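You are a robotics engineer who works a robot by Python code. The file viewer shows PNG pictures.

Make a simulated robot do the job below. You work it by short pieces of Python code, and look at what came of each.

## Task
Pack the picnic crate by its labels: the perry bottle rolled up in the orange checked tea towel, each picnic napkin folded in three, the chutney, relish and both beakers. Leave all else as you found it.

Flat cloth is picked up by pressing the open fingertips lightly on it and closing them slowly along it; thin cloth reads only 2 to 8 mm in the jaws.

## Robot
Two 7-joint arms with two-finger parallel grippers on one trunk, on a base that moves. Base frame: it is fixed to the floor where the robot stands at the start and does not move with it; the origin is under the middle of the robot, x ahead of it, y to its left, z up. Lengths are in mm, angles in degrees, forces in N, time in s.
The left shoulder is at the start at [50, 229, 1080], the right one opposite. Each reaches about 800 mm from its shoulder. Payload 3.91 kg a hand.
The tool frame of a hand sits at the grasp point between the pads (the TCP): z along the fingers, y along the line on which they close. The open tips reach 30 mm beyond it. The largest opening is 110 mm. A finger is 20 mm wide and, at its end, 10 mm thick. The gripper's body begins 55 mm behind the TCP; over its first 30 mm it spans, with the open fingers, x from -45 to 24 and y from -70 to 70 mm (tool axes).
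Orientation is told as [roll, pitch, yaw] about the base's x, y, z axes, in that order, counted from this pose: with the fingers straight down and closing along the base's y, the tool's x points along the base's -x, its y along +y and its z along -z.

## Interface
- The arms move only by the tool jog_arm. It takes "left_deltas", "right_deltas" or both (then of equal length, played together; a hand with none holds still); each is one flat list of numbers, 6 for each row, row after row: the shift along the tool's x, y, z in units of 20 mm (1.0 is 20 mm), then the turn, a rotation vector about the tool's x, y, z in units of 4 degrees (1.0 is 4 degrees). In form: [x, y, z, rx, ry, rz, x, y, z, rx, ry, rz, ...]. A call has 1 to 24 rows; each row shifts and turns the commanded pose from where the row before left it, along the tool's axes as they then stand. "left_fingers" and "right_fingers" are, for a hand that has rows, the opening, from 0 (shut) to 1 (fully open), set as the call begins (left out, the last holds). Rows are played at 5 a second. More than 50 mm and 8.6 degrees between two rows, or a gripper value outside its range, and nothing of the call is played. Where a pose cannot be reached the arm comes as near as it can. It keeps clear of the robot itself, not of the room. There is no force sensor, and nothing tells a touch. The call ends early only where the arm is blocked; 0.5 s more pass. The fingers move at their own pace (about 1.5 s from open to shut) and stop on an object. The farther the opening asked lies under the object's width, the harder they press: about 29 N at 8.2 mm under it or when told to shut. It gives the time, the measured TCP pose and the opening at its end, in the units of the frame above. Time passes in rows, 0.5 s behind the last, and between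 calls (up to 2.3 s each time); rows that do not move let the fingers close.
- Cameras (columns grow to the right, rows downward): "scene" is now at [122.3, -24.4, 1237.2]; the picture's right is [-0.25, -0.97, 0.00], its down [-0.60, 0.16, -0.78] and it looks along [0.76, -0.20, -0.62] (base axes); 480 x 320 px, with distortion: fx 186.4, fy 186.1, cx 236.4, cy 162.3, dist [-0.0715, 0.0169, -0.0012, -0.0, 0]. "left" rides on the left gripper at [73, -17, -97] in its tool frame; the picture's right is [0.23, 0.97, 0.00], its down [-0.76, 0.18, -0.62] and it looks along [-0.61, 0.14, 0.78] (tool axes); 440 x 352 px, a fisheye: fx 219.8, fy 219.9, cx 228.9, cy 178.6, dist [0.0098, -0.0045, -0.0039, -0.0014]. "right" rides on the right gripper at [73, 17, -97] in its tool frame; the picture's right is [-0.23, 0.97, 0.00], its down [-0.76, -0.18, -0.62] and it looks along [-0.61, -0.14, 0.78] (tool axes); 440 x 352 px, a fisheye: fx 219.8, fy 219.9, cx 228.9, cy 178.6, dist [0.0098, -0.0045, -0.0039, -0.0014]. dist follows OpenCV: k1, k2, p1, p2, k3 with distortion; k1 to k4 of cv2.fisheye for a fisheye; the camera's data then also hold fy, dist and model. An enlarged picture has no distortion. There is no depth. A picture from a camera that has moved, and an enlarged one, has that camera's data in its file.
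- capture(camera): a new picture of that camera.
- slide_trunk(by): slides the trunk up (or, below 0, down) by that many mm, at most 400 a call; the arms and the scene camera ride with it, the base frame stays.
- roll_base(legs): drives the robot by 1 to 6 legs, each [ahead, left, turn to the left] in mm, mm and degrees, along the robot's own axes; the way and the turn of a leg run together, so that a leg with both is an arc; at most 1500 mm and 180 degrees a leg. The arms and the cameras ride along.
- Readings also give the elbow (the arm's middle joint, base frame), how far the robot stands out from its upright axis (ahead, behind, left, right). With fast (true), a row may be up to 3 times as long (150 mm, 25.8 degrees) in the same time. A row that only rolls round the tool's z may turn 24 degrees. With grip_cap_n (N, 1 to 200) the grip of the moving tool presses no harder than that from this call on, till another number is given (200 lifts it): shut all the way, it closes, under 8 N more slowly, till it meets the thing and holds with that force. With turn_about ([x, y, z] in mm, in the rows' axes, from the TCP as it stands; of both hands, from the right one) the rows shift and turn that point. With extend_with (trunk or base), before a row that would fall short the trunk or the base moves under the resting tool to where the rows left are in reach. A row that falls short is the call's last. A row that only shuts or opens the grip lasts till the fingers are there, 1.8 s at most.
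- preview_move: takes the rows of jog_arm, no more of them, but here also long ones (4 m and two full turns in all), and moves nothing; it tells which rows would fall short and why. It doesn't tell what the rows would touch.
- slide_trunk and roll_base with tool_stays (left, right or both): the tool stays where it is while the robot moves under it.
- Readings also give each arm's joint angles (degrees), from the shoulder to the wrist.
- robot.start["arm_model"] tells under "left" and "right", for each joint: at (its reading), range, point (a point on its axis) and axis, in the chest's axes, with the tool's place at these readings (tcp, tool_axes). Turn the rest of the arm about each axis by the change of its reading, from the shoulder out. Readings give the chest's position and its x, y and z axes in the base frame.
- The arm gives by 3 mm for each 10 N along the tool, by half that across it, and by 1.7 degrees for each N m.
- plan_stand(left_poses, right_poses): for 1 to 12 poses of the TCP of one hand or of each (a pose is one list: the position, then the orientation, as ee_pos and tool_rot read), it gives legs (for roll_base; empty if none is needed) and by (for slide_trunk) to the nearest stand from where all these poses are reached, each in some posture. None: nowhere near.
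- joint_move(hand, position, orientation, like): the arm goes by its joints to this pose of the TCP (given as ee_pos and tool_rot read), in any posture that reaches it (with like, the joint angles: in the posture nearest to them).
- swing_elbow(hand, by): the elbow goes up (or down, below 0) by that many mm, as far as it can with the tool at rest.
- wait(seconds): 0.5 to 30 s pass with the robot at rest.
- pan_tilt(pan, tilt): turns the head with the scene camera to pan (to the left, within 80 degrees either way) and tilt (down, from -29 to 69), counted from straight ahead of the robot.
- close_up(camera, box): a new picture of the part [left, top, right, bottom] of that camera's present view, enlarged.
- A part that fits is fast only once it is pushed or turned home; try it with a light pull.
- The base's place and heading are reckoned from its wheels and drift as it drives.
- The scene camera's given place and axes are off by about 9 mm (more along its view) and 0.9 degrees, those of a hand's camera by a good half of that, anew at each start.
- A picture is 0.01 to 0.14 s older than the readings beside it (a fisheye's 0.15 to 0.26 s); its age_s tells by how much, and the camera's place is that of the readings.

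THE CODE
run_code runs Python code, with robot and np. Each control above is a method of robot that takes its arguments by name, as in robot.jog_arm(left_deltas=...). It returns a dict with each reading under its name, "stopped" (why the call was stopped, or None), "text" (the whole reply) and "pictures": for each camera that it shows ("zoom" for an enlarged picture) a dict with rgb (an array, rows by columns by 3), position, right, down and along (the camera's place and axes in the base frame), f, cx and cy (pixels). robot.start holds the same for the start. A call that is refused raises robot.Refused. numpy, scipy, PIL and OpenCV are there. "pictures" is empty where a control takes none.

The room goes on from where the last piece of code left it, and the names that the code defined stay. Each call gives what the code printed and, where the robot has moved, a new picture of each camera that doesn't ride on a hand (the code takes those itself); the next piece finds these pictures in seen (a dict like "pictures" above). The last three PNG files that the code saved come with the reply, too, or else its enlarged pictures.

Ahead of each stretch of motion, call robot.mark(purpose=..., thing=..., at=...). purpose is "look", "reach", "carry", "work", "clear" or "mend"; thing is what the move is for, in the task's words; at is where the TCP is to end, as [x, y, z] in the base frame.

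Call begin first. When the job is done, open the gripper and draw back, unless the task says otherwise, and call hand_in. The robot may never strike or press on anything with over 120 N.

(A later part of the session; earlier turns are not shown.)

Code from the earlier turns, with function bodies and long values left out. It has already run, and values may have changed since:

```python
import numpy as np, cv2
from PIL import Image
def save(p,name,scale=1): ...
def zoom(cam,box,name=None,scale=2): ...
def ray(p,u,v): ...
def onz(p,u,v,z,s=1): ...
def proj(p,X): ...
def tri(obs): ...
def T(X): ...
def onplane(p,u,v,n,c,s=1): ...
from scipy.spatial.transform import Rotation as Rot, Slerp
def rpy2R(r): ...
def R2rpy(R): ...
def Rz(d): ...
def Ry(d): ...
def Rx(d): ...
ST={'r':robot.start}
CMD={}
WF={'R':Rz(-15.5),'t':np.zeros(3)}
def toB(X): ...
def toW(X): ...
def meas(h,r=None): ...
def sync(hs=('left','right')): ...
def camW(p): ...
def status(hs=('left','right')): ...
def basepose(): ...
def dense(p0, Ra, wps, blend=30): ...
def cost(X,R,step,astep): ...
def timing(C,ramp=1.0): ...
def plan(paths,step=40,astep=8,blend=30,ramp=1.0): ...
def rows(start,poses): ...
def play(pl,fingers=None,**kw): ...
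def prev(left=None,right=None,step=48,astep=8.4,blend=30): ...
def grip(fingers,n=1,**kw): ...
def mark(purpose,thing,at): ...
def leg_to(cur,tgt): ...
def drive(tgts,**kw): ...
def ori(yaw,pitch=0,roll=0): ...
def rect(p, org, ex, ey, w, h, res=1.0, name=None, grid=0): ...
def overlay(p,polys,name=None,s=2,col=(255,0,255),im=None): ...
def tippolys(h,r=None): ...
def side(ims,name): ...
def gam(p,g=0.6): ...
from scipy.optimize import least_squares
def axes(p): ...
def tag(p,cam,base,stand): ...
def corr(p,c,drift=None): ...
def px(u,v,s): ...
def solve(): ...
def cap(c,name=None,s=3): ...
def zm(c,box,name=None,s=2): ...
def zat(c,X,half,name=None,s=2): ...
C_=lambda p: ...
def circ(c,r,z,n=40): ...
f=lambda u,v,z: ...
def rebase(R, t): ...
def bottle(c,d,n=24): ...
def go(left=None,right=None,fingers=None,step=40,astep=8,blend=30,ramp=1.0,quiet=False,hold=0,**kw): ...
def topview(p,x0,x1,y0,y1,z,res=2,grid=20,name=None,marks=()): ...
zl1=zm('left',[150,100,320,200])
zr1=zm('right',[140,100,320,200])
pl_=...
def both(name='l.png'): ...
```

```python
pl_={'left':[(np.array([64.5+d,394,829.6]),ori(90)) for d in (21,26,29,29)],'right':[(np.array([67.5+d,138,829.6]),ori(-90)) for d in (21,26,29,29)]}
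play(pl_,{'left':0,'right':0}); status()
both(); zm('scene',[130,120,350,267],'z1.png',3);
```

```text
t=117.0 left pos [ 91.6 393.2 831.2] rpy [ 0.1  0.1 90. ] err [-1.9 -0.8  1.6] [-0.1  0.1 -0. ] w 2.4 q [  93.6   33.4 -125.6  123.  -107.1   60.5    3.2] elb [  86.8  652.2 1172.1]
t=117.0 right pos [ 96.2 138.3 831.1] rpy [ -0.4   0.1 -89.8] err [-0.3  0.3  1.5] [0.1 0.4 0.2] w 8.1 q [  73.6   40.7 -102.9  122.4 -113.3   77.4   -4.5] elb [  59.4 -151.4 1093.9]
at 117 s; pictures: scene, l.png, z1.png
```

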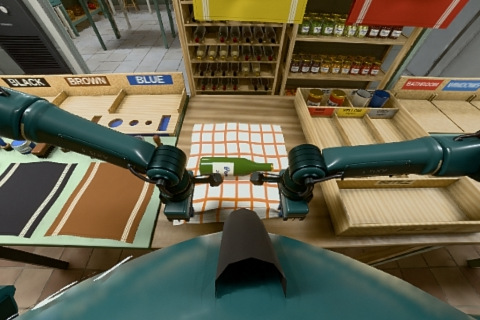

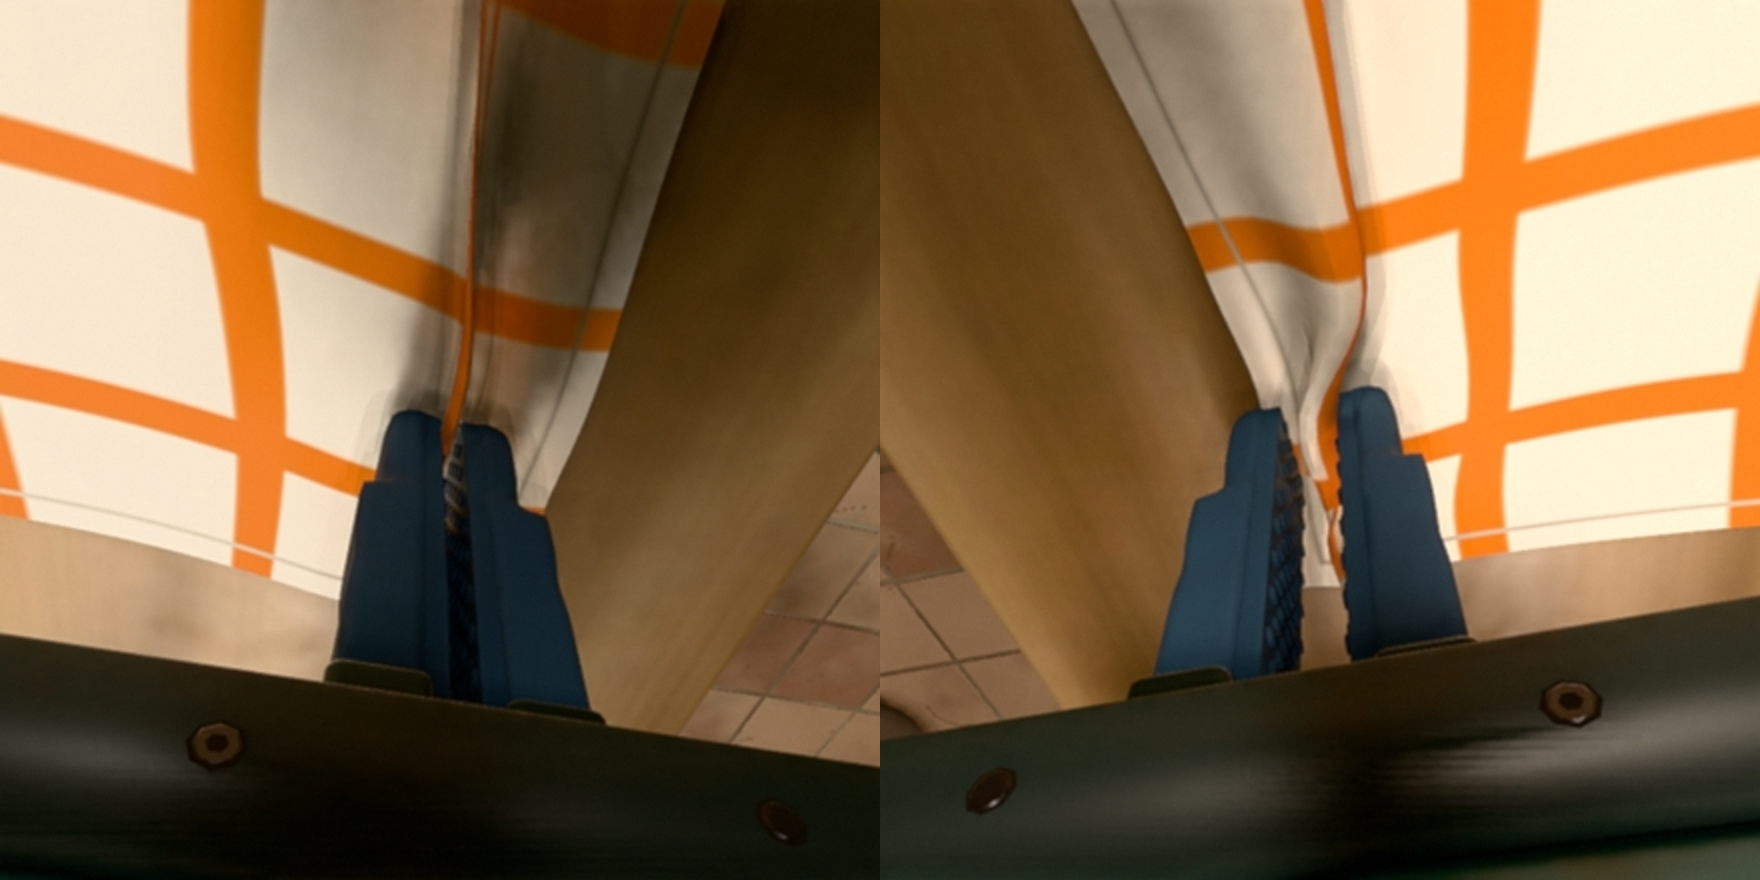

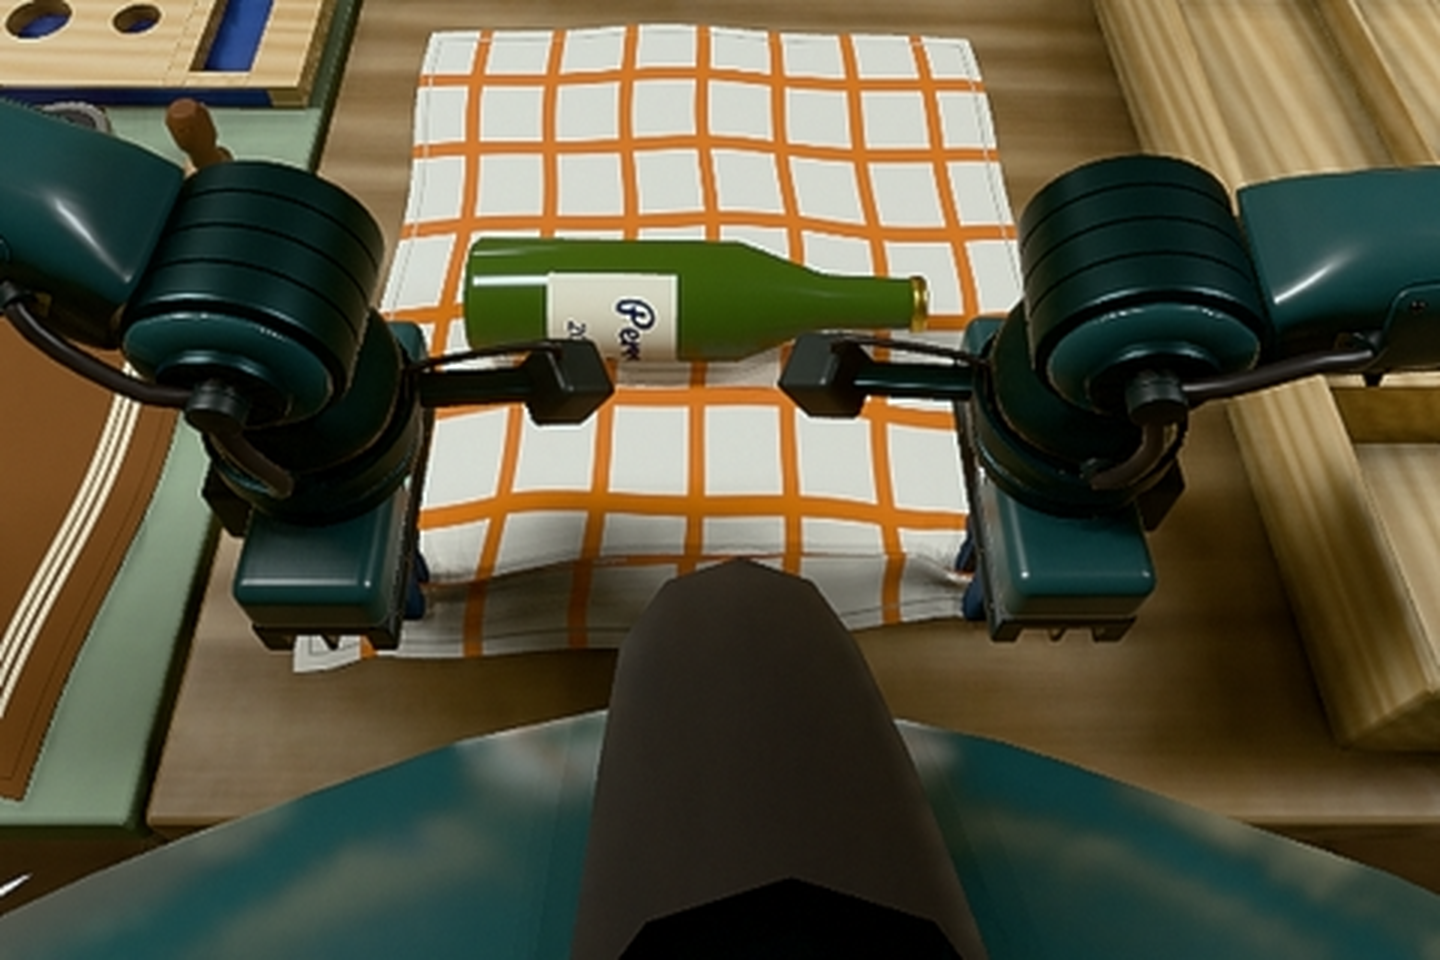

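```python
zb=zm('scene',[180,130,300,210])
def cyl_center(p,a,b,r,s,zc):
    # two silhouette pixels (far, near) of a cylinder along Y -> centre x at height zc, and radius
    A=onz(p,*a,zc,s);B=onz(p,*b,zc,s); o=p['position']
    t=[np.arctan2(q[0]-o[0],o[2]-q[2]) for q in (A,B)]; m=np.mean(t); D=(o[2]-zc)/np.cos(m)
    return o[0]+(o[2]-zc)*np.tan(m), D*np.sin(abs(t[0]-t[1])/2), A[1]
save(zb,'z2.png',2)
c0=230; cz=833; rr=32.5; L=128
def inv(th):
    return np.array([c0-rr*np.sin(th)-(L-rr*th)*np.cos(th), cz-rr*np.cos(th)+(L-rr*th)*np.sin(th)])
pts=[inv(t) for t in np.radians([12,35,60,90,120,150])]+[np.array([268,874]),np.array([288,862])]
print(np.array(pts))
wl=[([x-2,393,z+30],ori(90),15) for x,z in pts]; wr=[([x-1,139,z+30],ori(-90),15) for x,z in pts]
mark('work','orange checked tea towel',wl[-1][0])
go(left=wl,right=wr,step=20,hold=1)
both(); zm('scene',[130,100,350,247],'z1.png',3);
```

```text
[[104.7 826.4]
 [122.8 868.4]
 [154.9 898.1]
 [197.5 909.9]
 [231.8 901.2]
 [250.9 882.6]
 [268.  874. ]
 [288.  862. ]]
t=120.4 left pos [286.6 392.7 890.5] rpy [ 0.1  0.1 90. ] err [ 0.6 -0.3 -1.5] [-0.1  0.1 -0. ] w 2.4 q [  95.5   24.9 -115.1   82.4  -81.3   68.2  -35.3] elb [ 108.4  610.6 1191. ]
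t=120.4 right pos [286.3 138.7 892.7] rpy [ -0.4   0.1 -89.8] err [-0.7 -0.3  0.7] [0.1 0.4 0.2] w 6.7 q [ 82.   28.3 -94.2  82.5 -95.8  81.4 -35.3] elb [ 103.9  -92.1 1127.5]
at 121 s; pictures: scene, z2.png, l.png, z1.png
```

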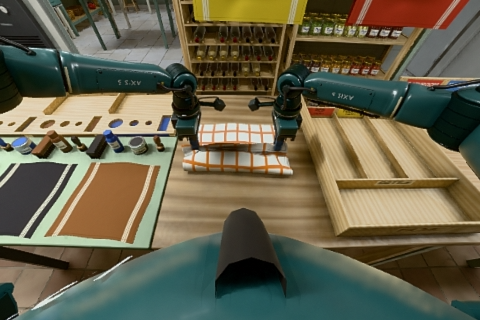

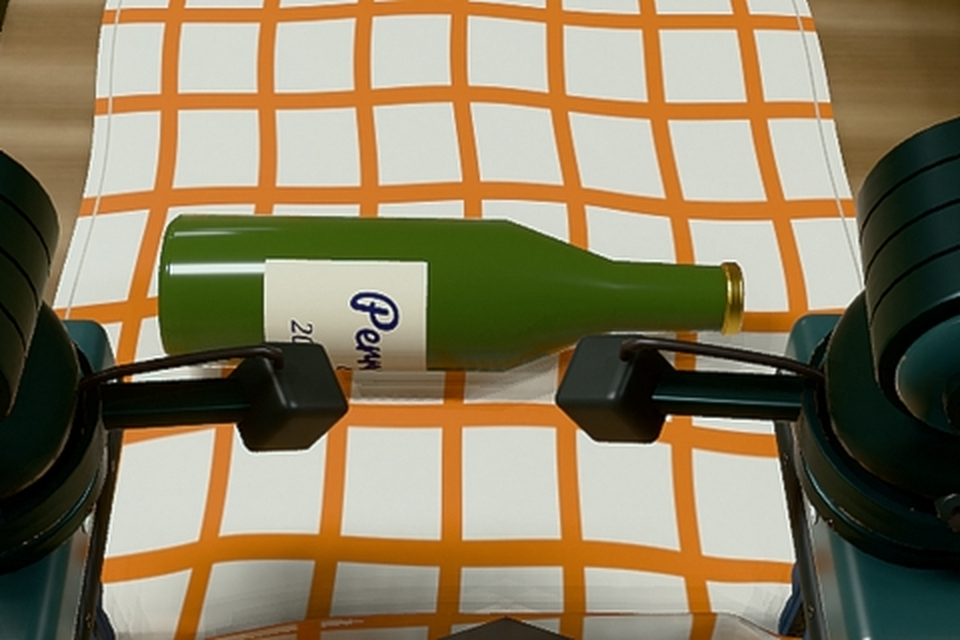

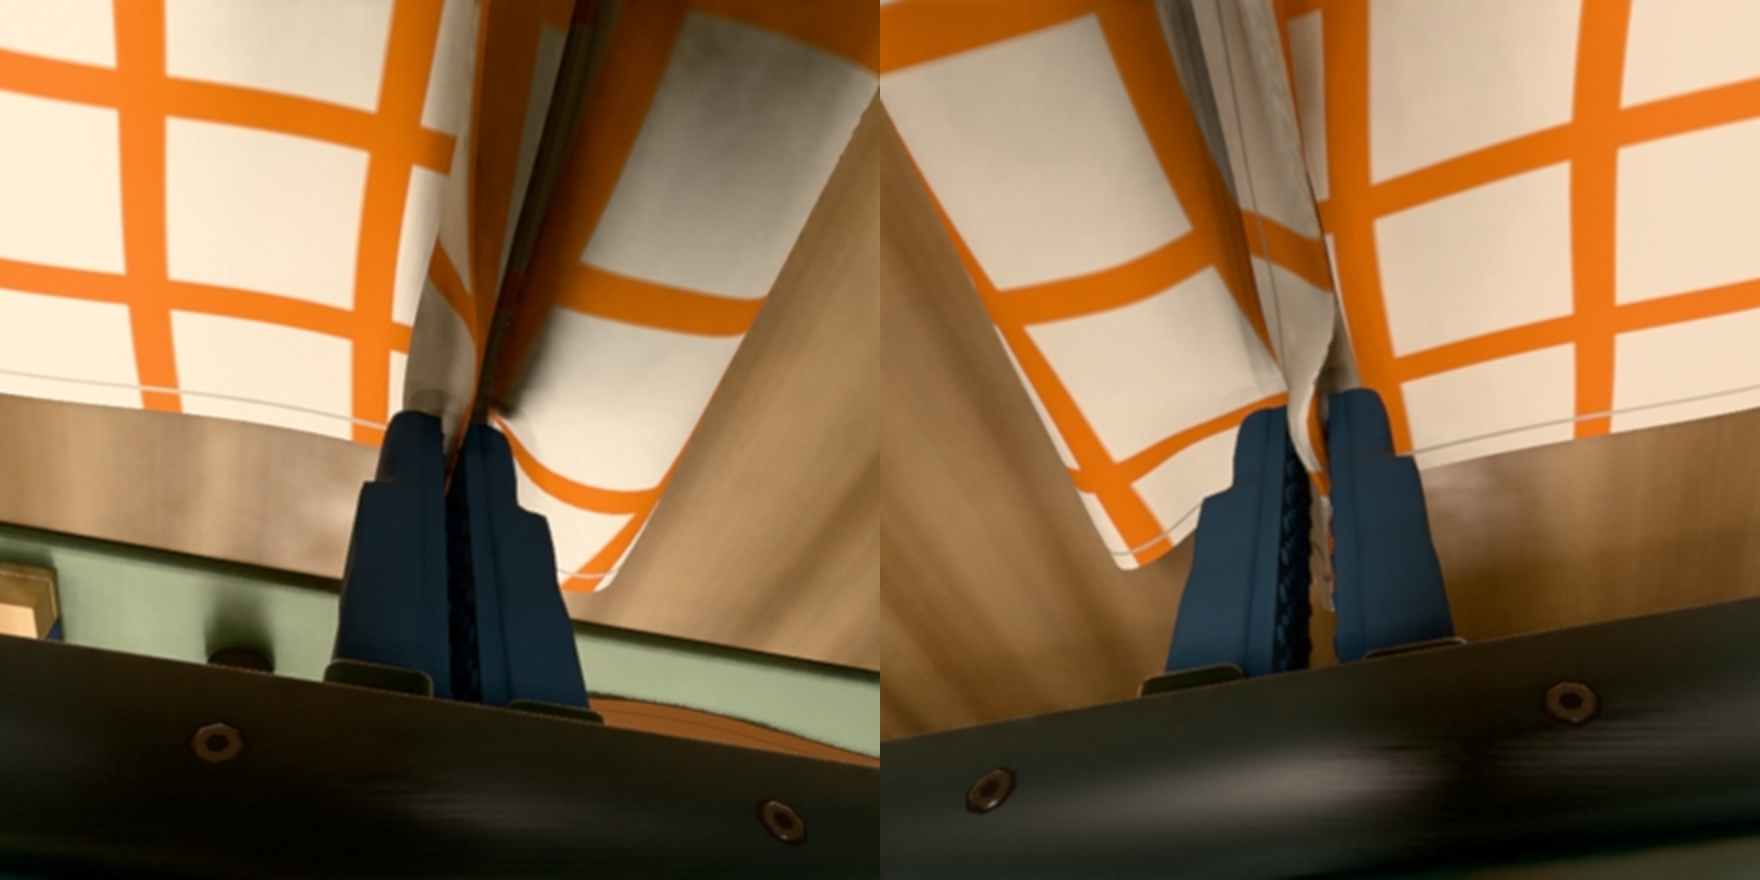

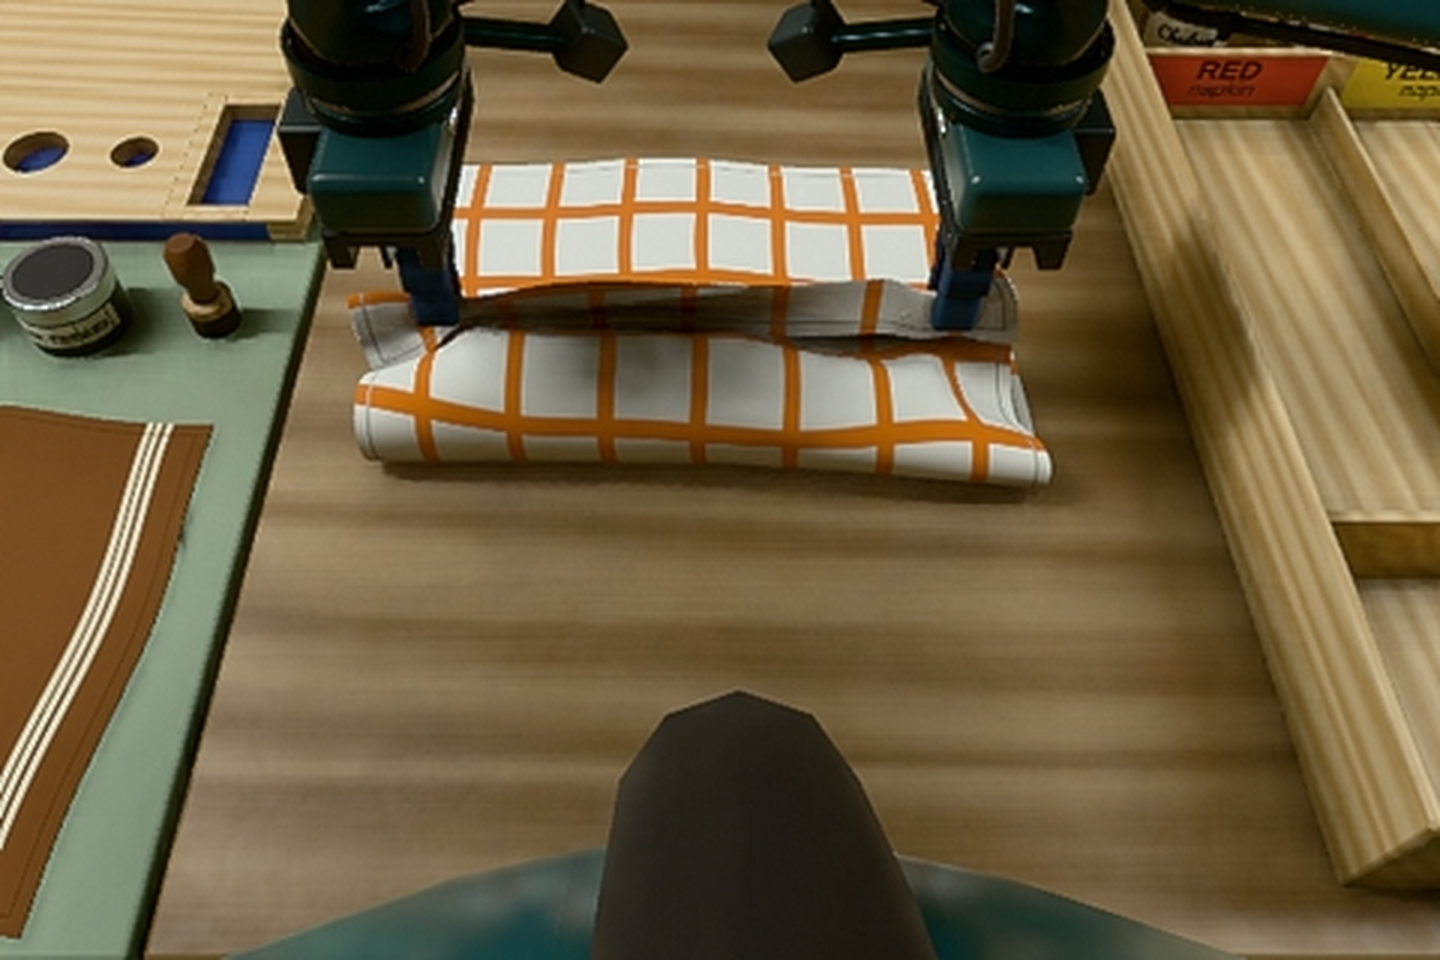

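```python
zz=zm('scene',[170,130,310,200])
mark('work','orange checked tea towel',[293,393,880])
go(left=[([293,393,880],ori(90))],right=[([294,139,880],ori(-90))],step=20,quiet=True)
grip({'left':30,'right':30},n=2)
mark('clear','orange checked tea towel',[280,380,950])
go(left=[([300,393,935],ori(90),20),([170,330,945],ori(150,45))],right=[([301,139,935],ori(-90),20),([200,60,1000],ori(-80))],step=40,astep=8.4,hold=1)
z1=zm('scene',[150,110,330,230],'z1.png',3); cap('left','l.png',2);
```

```text
t=127.3 left pos [293.8 392.8 879. ] rpy [ 0.   0.1 89.9] err [ 0.8 -0.2 -1. ] [-0.1  0.  -0.1] w 30.4 q [  93.9   23.9 -115.2   79.6  -81.6   67.5  -36.7] elb [ 112.4  604.5 1183.7]
t=127.3 right pos [293.5 137.5 880.2] rpy [ -0.1   0.  -90.3] err [-0.5 -1.5  0.2] [ 0.   0.1 -0.3] w 29.7 q [ 80.9  27.1 -94.5  79.6 -96.3  80.2 -36.3] elb [ 103.4  -86.5 1125.4]
t=130.2 left pos [170.1 329.2 946.4] rpy [  0.   45.  149.9] err [ 0.1 -0.8  1.4] [ 0.  -0.  -0.1] w 30.4 q [  86.8   42.2 -108.2  135.4 -152.2   63.9   81.3] elb [  59.9  687.9 1149.7]
t=130.2 right pos [200.1  59.4 999.7] rpy [  0.   -0.2 -80.2] err [ 0.1 -0.6 -0.3] [-0.2 -0.  -0.2] w 29.7 q [ 91.5  50.7 -88.3 110.7 -88.2  92.5 -39.7] elb [  31.9 -190.7 1173.2]
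at 130 s; pictures: scene, z1.png, l.png
```

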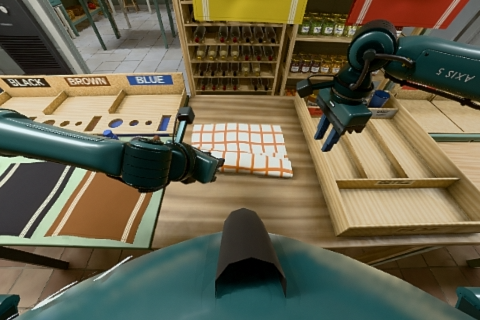

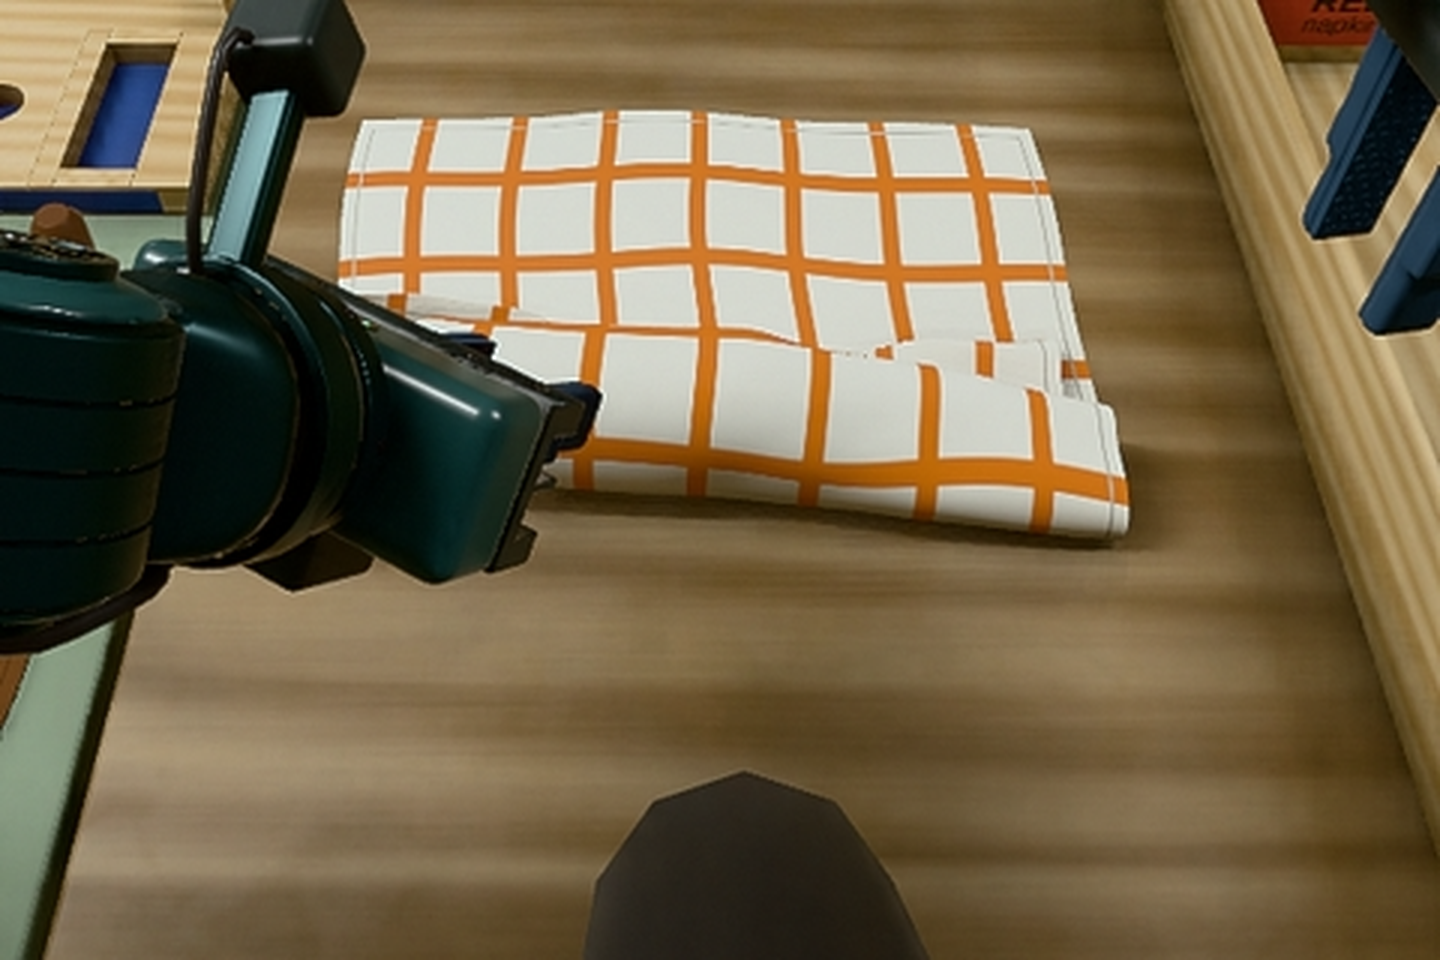

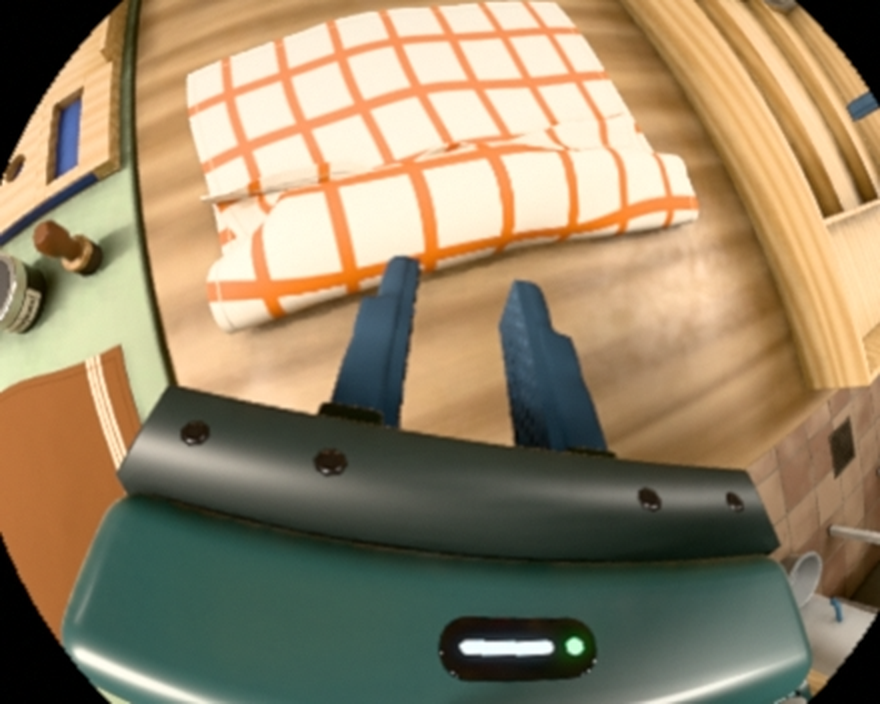

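```python
print(cyl_center(z1,(700,330),(700,497),0,3,833),cyl_center(z1,(600,326),(600,491),0,3,833), cyl_center(zb,(400,216),(400,370),0,2,833))
AM=robot.start['arm_model']
def fk(h,q):
    m=AM[h]; R=np.eye(3); t=np.zeros(3); pts=[]
    for i in range(7):
        p=np.array(m['point'][i]); pts.append(R@p+t)
        Ri=Rot.from_rotvec(np.array(m['axis'][i])*np.radians(q[i]-m['at'][i])).as_matrix()
        t=R@(p-Ri@p)+t; R=R@Ri
    return R@np.array(m['tcp'])+t, R@np.array(m['tool_axes']).T, np.array(pts)
def chest():
    r=ST['r']; return toW(r['chest position']), WF['R'].T@np.array(r['chest axes']).T
def chest2(b=None,zc=None):
    x,y,hd=b or basepose(); return np.array([x,y,zc or ST['r']['chest position'][2]]),Rz(hd)
def ik(h,p,R,q0,ch=None,w=0.02,elb=None,margin=3):
    c,C=ch or chest2(); pl=C.T@(np.array(p)-c); Rl=C.T@R; rg=np.array(AM[h]['range']); lo,hi=rg[:,0]+margin,rg[:,1]-margin; q0=np.clip(q0,lo+1e-3,hi-1e-3)
    def res(q):
        a,B,pts=fk(h,q); r=np.r_[a-pl,3*np.degrees(Rot.from_matrix(B@Rl.T).as_rotvec()),w*(q-q0)]
        return r if elb is None else np.r_[r,0.01*(pts[3][2]+c[2]-elb)]
    s=least_squares(res,q0,bounds=(lo,hi)); a,B,pts=fk(h,s.x)
    return s.x,np.linalg.norm(a-pl),np.degrees(Rot.from_matrix(B@Rl.T).magnitude()),pts@C.T+c
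def qnow(h): return np.array(ST['r'][h+'_joint angles'])
def simpath(h,wps,start=None,q=None,ch=None,show=True,n=None):
    q=qnow(h) if q is None else q; X,R=dense(*(start or CMD[h]),wps); c=np.r_[0,np.cumsum(cost(X,R,40,8))]; out=[]
    idx=sorted(set(list(np.searchsorted(c,np.arange(1,c[-1],1.5)))+list(range(200,len(X),200))))
    for i in idx:
        q,e,ea,pts=ik(h,X[i],R[i].as_matrix(),q,ch); out.append((X[i],q,e,ea,pts))
        if show and (i%200==0 or e>2 or ea>1): print(h,X[i],'q',q.round(),'err %.1f %.1f'%(e,ea),'elb',pts[3].round(),'wr',pts[5].round())
    return out
c,C=chest2(); print(C@fk('left',qnow('left'))[0]+c,meas('left')[0])
for al in (50,70):
    simpath('left',[([200,310,885],ori(180,al)),([320,310,875],ori(180,al)),([500,310,875],ori(180,al))]);
```

```text
(np.float64(251.41710770649877), np.float64(33.55853012078343), np.float64(258.2028911205267)) (np.float64(253.8416636970337), np.float64(33.226146235388526), np.float64(300.3989741197377)) (np.float64(231.27679207767676), np.float64(29.8823997565205), np.float64(282.7614041449824))
[172.3 326.2 946. ] [170.1 329.2 946.4]
left [210.2 311.2 887.5] q [  79.   22. -113.  119. -161.   88.  112.] err 0.0 0.0 elb [ 111.  592. 1108.] wr [  65.  311. 1010.]
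left [326.  310.  875.4] q [  81.   20. -111.   96. -156.   69.  102.] err 0.0 0.0 elb [ 116.  579. 1115.] wr [180. 310. 998.]
left [500. 310. 875.] q [  77.    1. -106.   39. -136.   40.   71.] err 0.0 0.0 elb [ 125.  476. 1097.] wr [354. 310. 997.]
left [176.3 325.8 932.4] q [  96.   33. -123.  135. -161.   68.  102.] err 1.7 1.5 elb [  92.  647. 1188.] wr [  45.  380. 1059.]
left [185.4 319.7 914.1] q [ 111.    4. -144.  130. -161.   77.  142.] err 3.3 2.6 elb [ 119.  500. 1264.] wr [  30.  347. 1021.]
left [199.1 313.4 894.7] q [ 101.   -1. -144.  122. -161.   90.  148.] err 2.2 1.6 elb [ 130.  473. 1215.] wr [ 27. 321. 977.]
left [210.2 311.2 887.5] q [  97.   -3. -144.  117. -161.   96.  150.] err 1.2 0.8 elb [ 132.  463. 1192.] wr [ 32. 308. 955.]
left [235.4 310.  882. ] q [  97.   -2. -144.  112. -161.   91.  148.] err 1.9 1.5 elb [ 132.  467. 1192.] wr [ 58. 304. 951.]
left [295.  310.  877.1] q [  97.   -1. -144.  102. -161.   80.  144.] err 2.6 2.4 elb [ 132.  476. 1192.] wr [118. 301. 948.]
left [326.  310.  875.4] q [  97.   -0. -144.   96. -161.   75.  142.] err 2.6 2.6 elb [ 133.  478. 1189.] wr [149. 301. 947.]
left [355.1 310.  875. ] q [  96.   -0. -144.   89. -161.   69.  140.] err 2.4 2.5 elb [ 133.  478. 1185.] wr [179. 302. 946.]
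left [415.4 310.  875. ] q [  93.   -1. -144.   75. -161.   58.  136.] err 1.5 1.8 elb [ 133.  474. 1169.] wr [239. 304. 944.]
left [500. 310. 875.] q [  84.   -6. -144.   45. -159.   39.  129.] err 0.0 0.0 elb [ 127.  449. 1122.] wr [321. 310. 940.]
at 130 s; pictures: none, as the robot has not moved
```

```python
for al in (40,50,58):
  for X in (210,330):
    for elb in (1000,1075,1150):
        q,e,ea,pts=ik('left',[X,310,882],ori(180,al),qnow('left'),w=0.002,elb=elb,margin=0.5)
        print(al,X,q.round(),'%.1f %.1f'%(e,ea),pts[3].round())
```

```text
40 210 [  53.   26.  -82.  117. -163.   94.   83.] 0.0 0.0 [  57.  608. 1001.]
40 210 [  72.   25. -100.  117. -153.   87.   99.] 0.0 0.0 [  96.  607. 1075.]
40 210 [  88.   20. -117.  117. -145.   79.  113.] 0.0 0.0 [ 120.  583. 1150.]
40 330 [  54.   19.  -70.   93. -160.   80.   67.] 0.0 0.0 [  70.  576. 1001.]
40 330 [  71.   22.  -92.   93. -148.   73.   82.] 0.0 0.0 [ 103.  588. 1075.]
40 330 [  88.   18. -113.   93. -138.   63.   96.] 0.0 0.0 [ 123.  571. 1150.]
50 210 [  75.   23. -110.  119. -163.   89.  109.] 0.0 0.0 [ 105.  596. 1089.]
50 210 [  75.   23. -110.  119. -163.   89.  109.] 0.0 0.0 [ 105.  596. 1089.]
50 210 [  88.   17. -123.  119. -156.   84.  122.] 0.0 0.0 [ 124.  566. 1149.]
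50 330 [  66.   23.  -91.   96. -163.   74.   86.] 0.0 0.0 [  92.  592. 1051.]
50 330 [  72.   22.  -98.   96. -160.   72.   92.] 0.0 0.0 [ 102.  590. 1075.]
50 330 [  88.   17. -118.   96. -152.   66.  108.] 0.0 0.0 [ 124.  566. 1150.]
58 210 [  89.   13. -129.  119. -163.   89.  129.] 0.0 0.0 [ 129.  546. 1152.]
58 210 [  89.   13. -129.  119. -163.   89.  129.] 0.0 0.0 [ 129.  546. 1152.]
58 210 [  89.   13. -129.  119. -163.   89.  129.] 0.0 0.0 [ 129.  546. 1152.]
58 330 [  85.   17. -119.   97. -163.   70.  113.] 0.0 0.0 [ 122.  567. 1132.]
58 330 [  85.   17. -119.   97. -163.   70.  113.] 0.0 0.0 [ 122.  567. 1132.]
58 330 [  88.   15. -123.   97. -161.   69.  117.] 0.0 0.0 [ 126.  557. 1149.]
at 130 s; pictures: none, as the robot has not moved
```

```python
AL=48; Rr=ori(180,AL); xt=Rr[:,0]; zt=Rr[:,2]; print(xt,zt)
def stroke(cx,cy,cz,Re,Rb,s0=12,s1=18,yaw=0,off=0):
    P=[]; a=np.radians(AL); Q=Rz(yaw); R_=Q@Rr
    seq=[(-a,s,0) for s in np.linspace(s0,0,4)]+[(f,0,0) for f in np.linspace(-a,np.pi/2-a,12)[1:]]+([(np.pi/2-a,0,s) for s in np.linspace(0,s1,4)[1:]] if s1>0 else [])
    for f,sa,sb in seq:
        th=(s0-sa+sb)/Rb+(f+a); n=np.array([np.sin(f),0,np.cos(f)])
        E=np.array([Rb*th,0,0])+(Re+off)*n-sa*xt+sb*zt
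        P.append((np.array([cx,cy,cz])+Q@(E-30*zt+10*xt),R_,0))
    return P,Rb*th
S,adv=stroke(254,311,832.5,30.3,32); print(adv,S[0][0],S[-1][0])
mark('reach','perry bottle in the tea towel',S[0][0])
go(left=[(S[0][0]-zt*22,Rr)],fingers={'left':56},step=35,astep=8.4,hold=1)
pl=cap('left','l.png',3); z1=zm('scene',[150,110,330,230],'z1.png',3)
```

```text
[ 0.7 -0.   0.7] [ 0.7 -0.  -0.7]
80.26548245743669 [207.9 311.  871.4] [352.3 311.  870.5]
t=131.7 left pos [192.7 310.5 885.4] rpy [ -0.3  48.  179.7] err [ 1.2 -0.5 -0.7] [ 0.2 -0.  -0.1] w 56.5 q [  73.4   23.2 -107.3  121.4 -162.3   92.   107. ] elb [ 100.9  599.9 1080.5]
at 132 s; pictures: scene, l.png, z1.png
```

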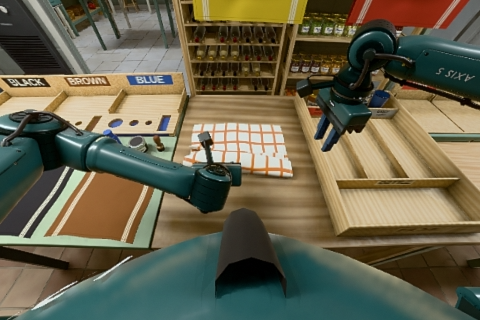

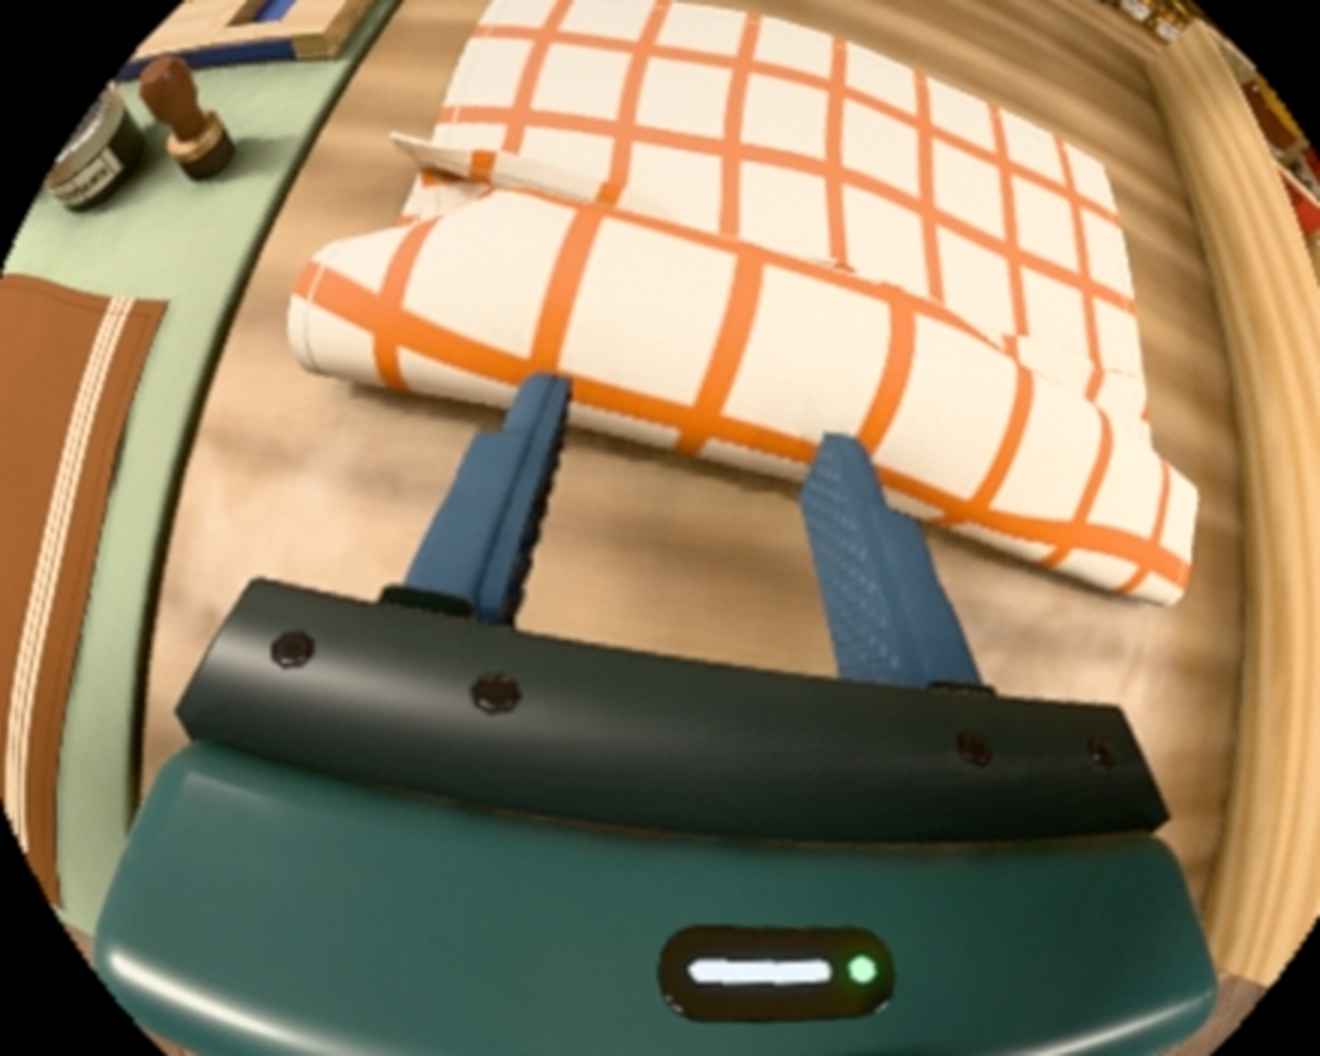

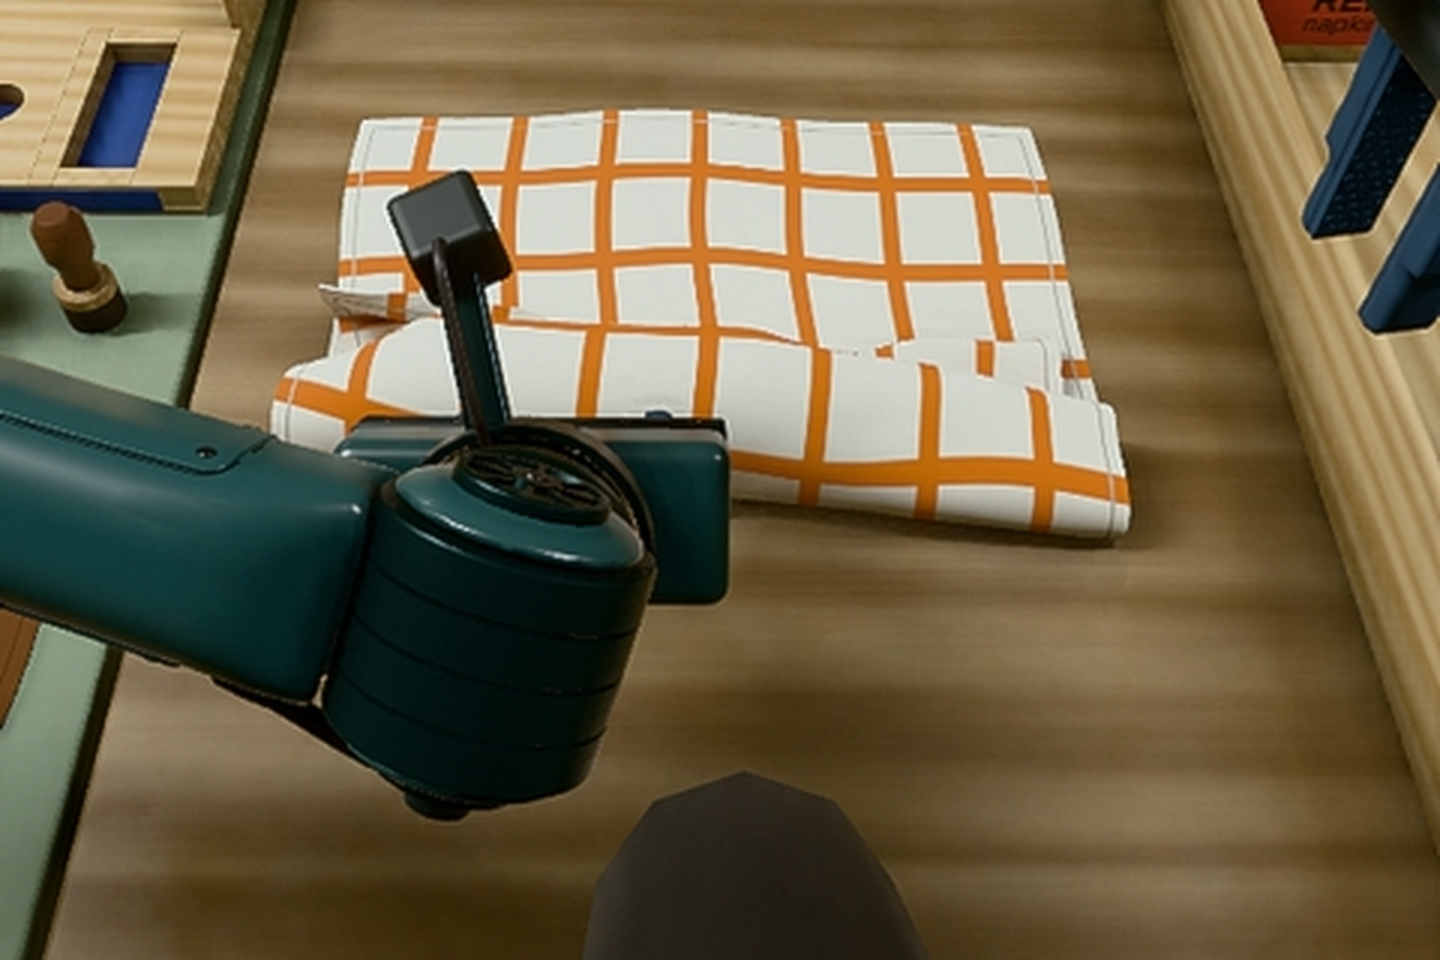

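```python
def roll_fit(p,far,near,s,zc=833):
    # silhouette pixels of a cylinder along Y: tangent rays in the XZ plane
    o=p['position']; t=[];ys=[]
    for q in (far,near):
        _,d=ray(p,*px(*q,s)); t.append(np.arctan2(d[0],-d[2])); ys.append(onz(p,*q,zc,s)[1])
    m=np.mean(t); D=(o[2]-zc)/np.cos(m); return np.array([o[0]+(o[2]-zc)*np.tan(m),D*np.sin((t[0]-t[1])/2),*ys])
print(roll_fit(pl,(600,205),(600,432),3),roll_fit(pl,(760,248),(700,457),3),roll_fit(pl,(530,187),(500,412),3))
S,adv=stroke(254,311,832.5,30.3,32,yaw=-2)
def do_stroke(S,pre=None,**kw):
    go(left=(pre or [])+S,step=16,blend=0,ramp=1,**kw)
mark('work','perry bottle rolled in the tea towel',S[-1][0])
do_stroke(S)
pl=cap('left','l.png',3); z1=zm('scene',[150,100,330,220],'z1.png',3)
```

```text
[256.7  32.8 344.5 329.4] [254.2  32.2 291.7 300.8] [258.3  33.6 368.2 358. ]
t=134.5 left pos [353.4 306.  870.2] rpy [ -0.5  48.1 177.7] err [ 1.2 -1.6 -0.3] [ 0.3 -0.1  0.1] w 56.5 q [  75.8   18.9 -102.9   88.3 -154.8   64.6   90.8] elb [ 111.2  576.4 1090.6]
at 135 s; pictures: scene, l.png, z1.png
```

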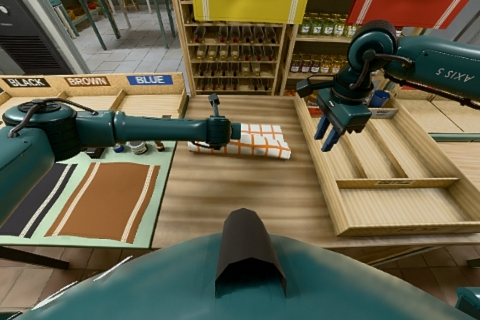

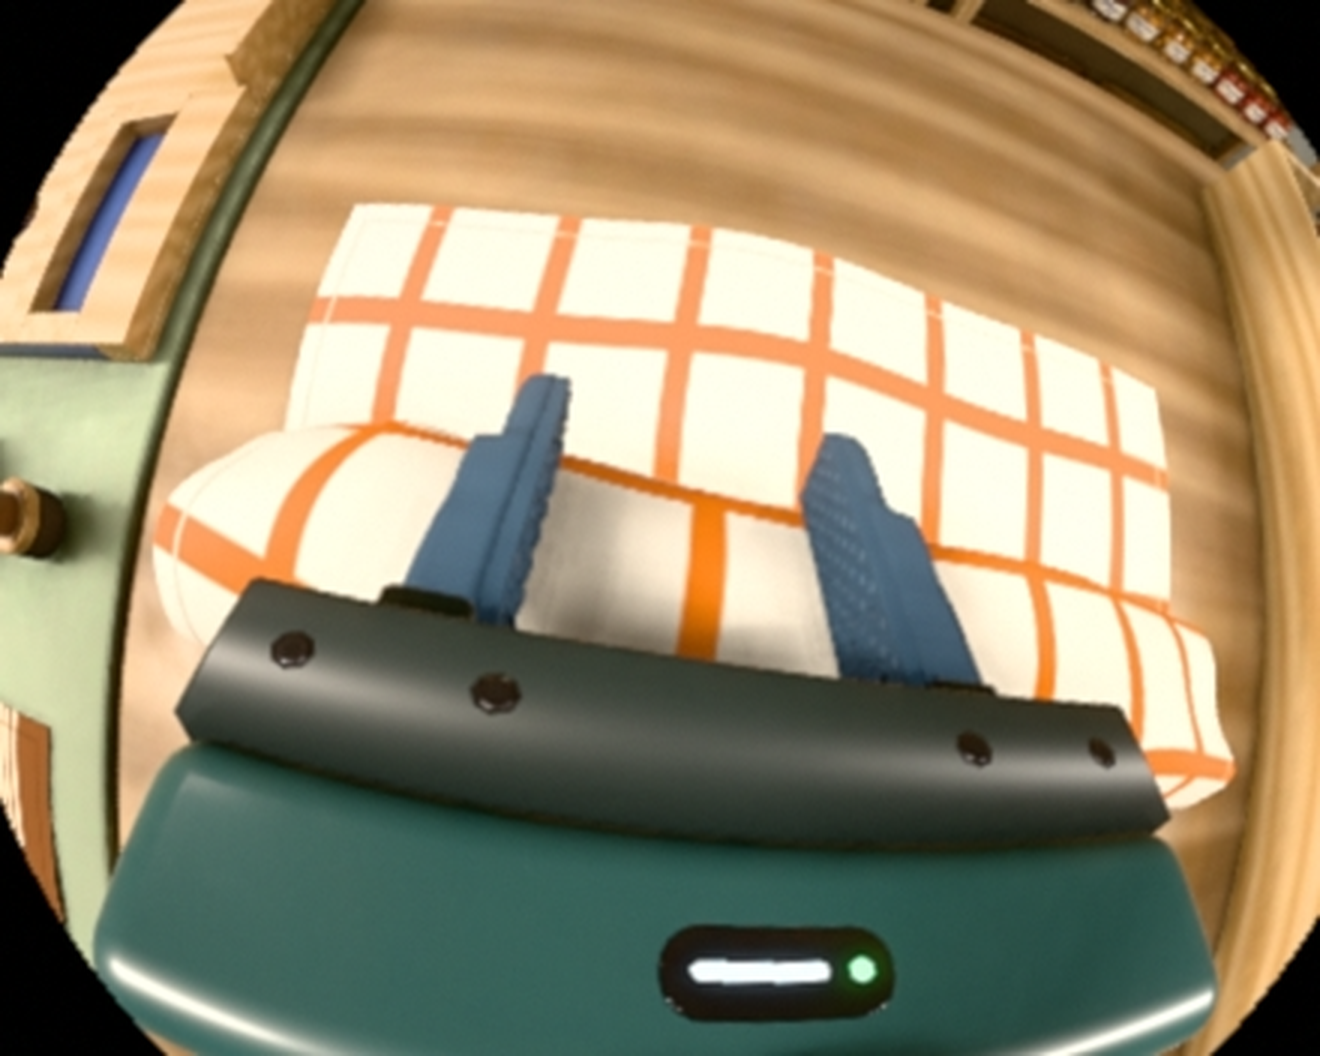

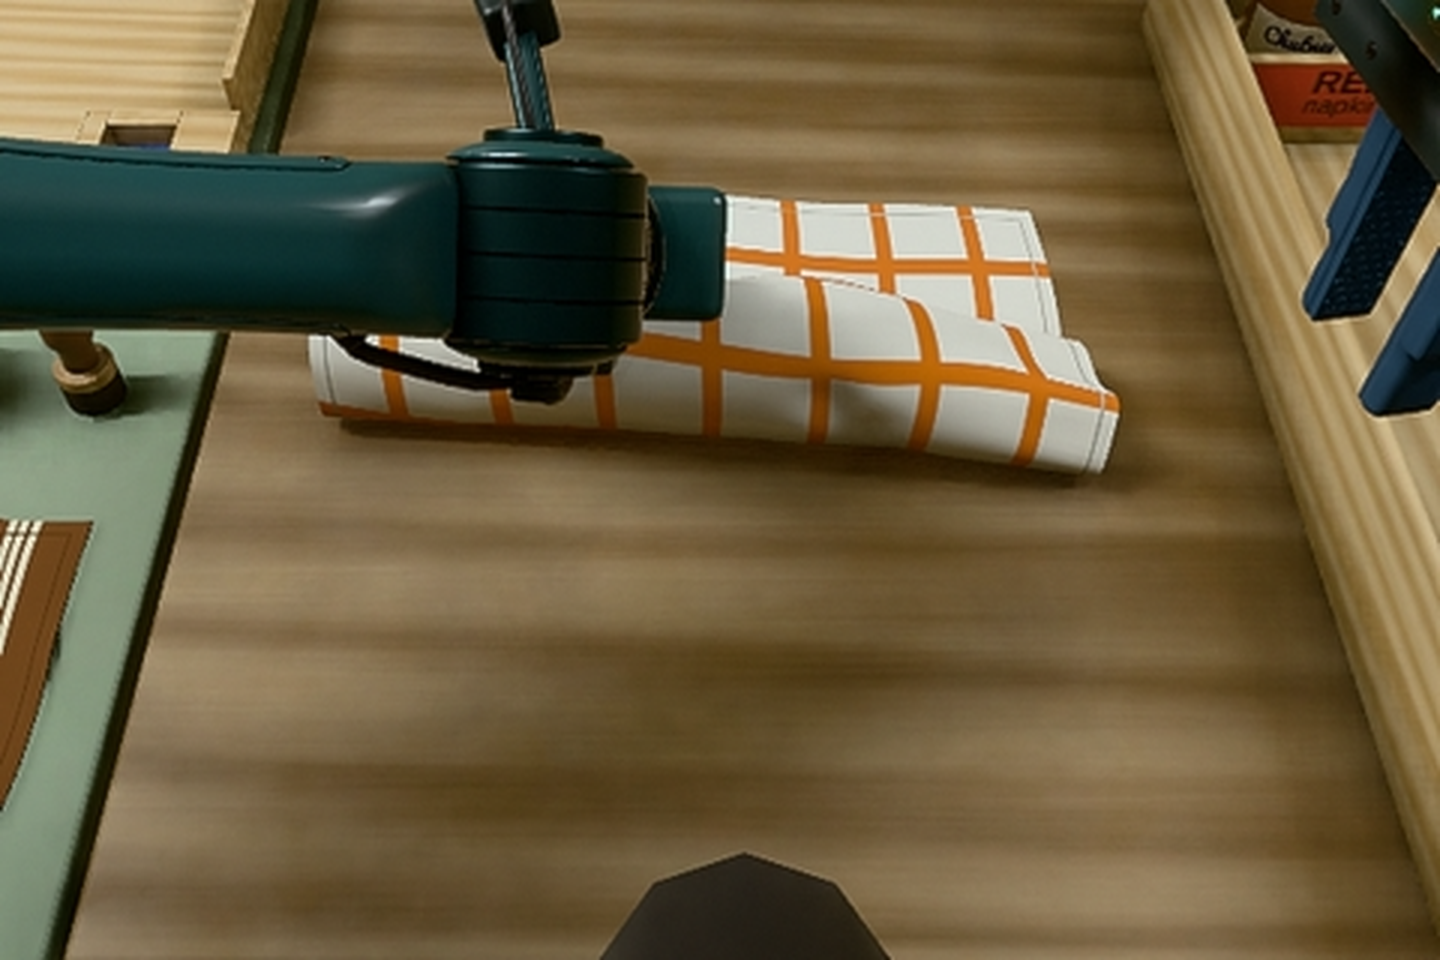

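```python
print(roll_fit(z1,(740,272),(720,436),3,834))
def reset_to(cx,cy,cz,yaw):
    S,adv=stroke(cx,cy,cz,30.3,32,yaw=yaw); p0=CMD['left'][0]; R_=S[0][1]
    go(left=[(p0+[6,0,20],R_,8),([cx-12,cy,cz+78],R_,20),(S[0][0]-R_[:,2]*20,R_)],step=30,hold=1)
mark('work','perry bottle rolled in the tea towel',[270,308,885])
reset_to(326,308,834,-2)
pl=cap('left','l.png',3); z1=zm('scene',[150,100,330,220],'z1.png',3)
```

```text
[327.9  35.4 239.4 249.9]
t=136.2 left pos [265.5 310.  886.3] rpy [ -0.4  48.1 178. ] err [ 0.5 -0.1  0.1] [ 0.3 -0.1  0.3] w 56.5 q [  76.8   23.6 -105.3  109.  -158.1   78.5   99.7] elb [ 102.4  602.6 1096.6]
at 136 s; pictures: scene, l.png, z1.png
```

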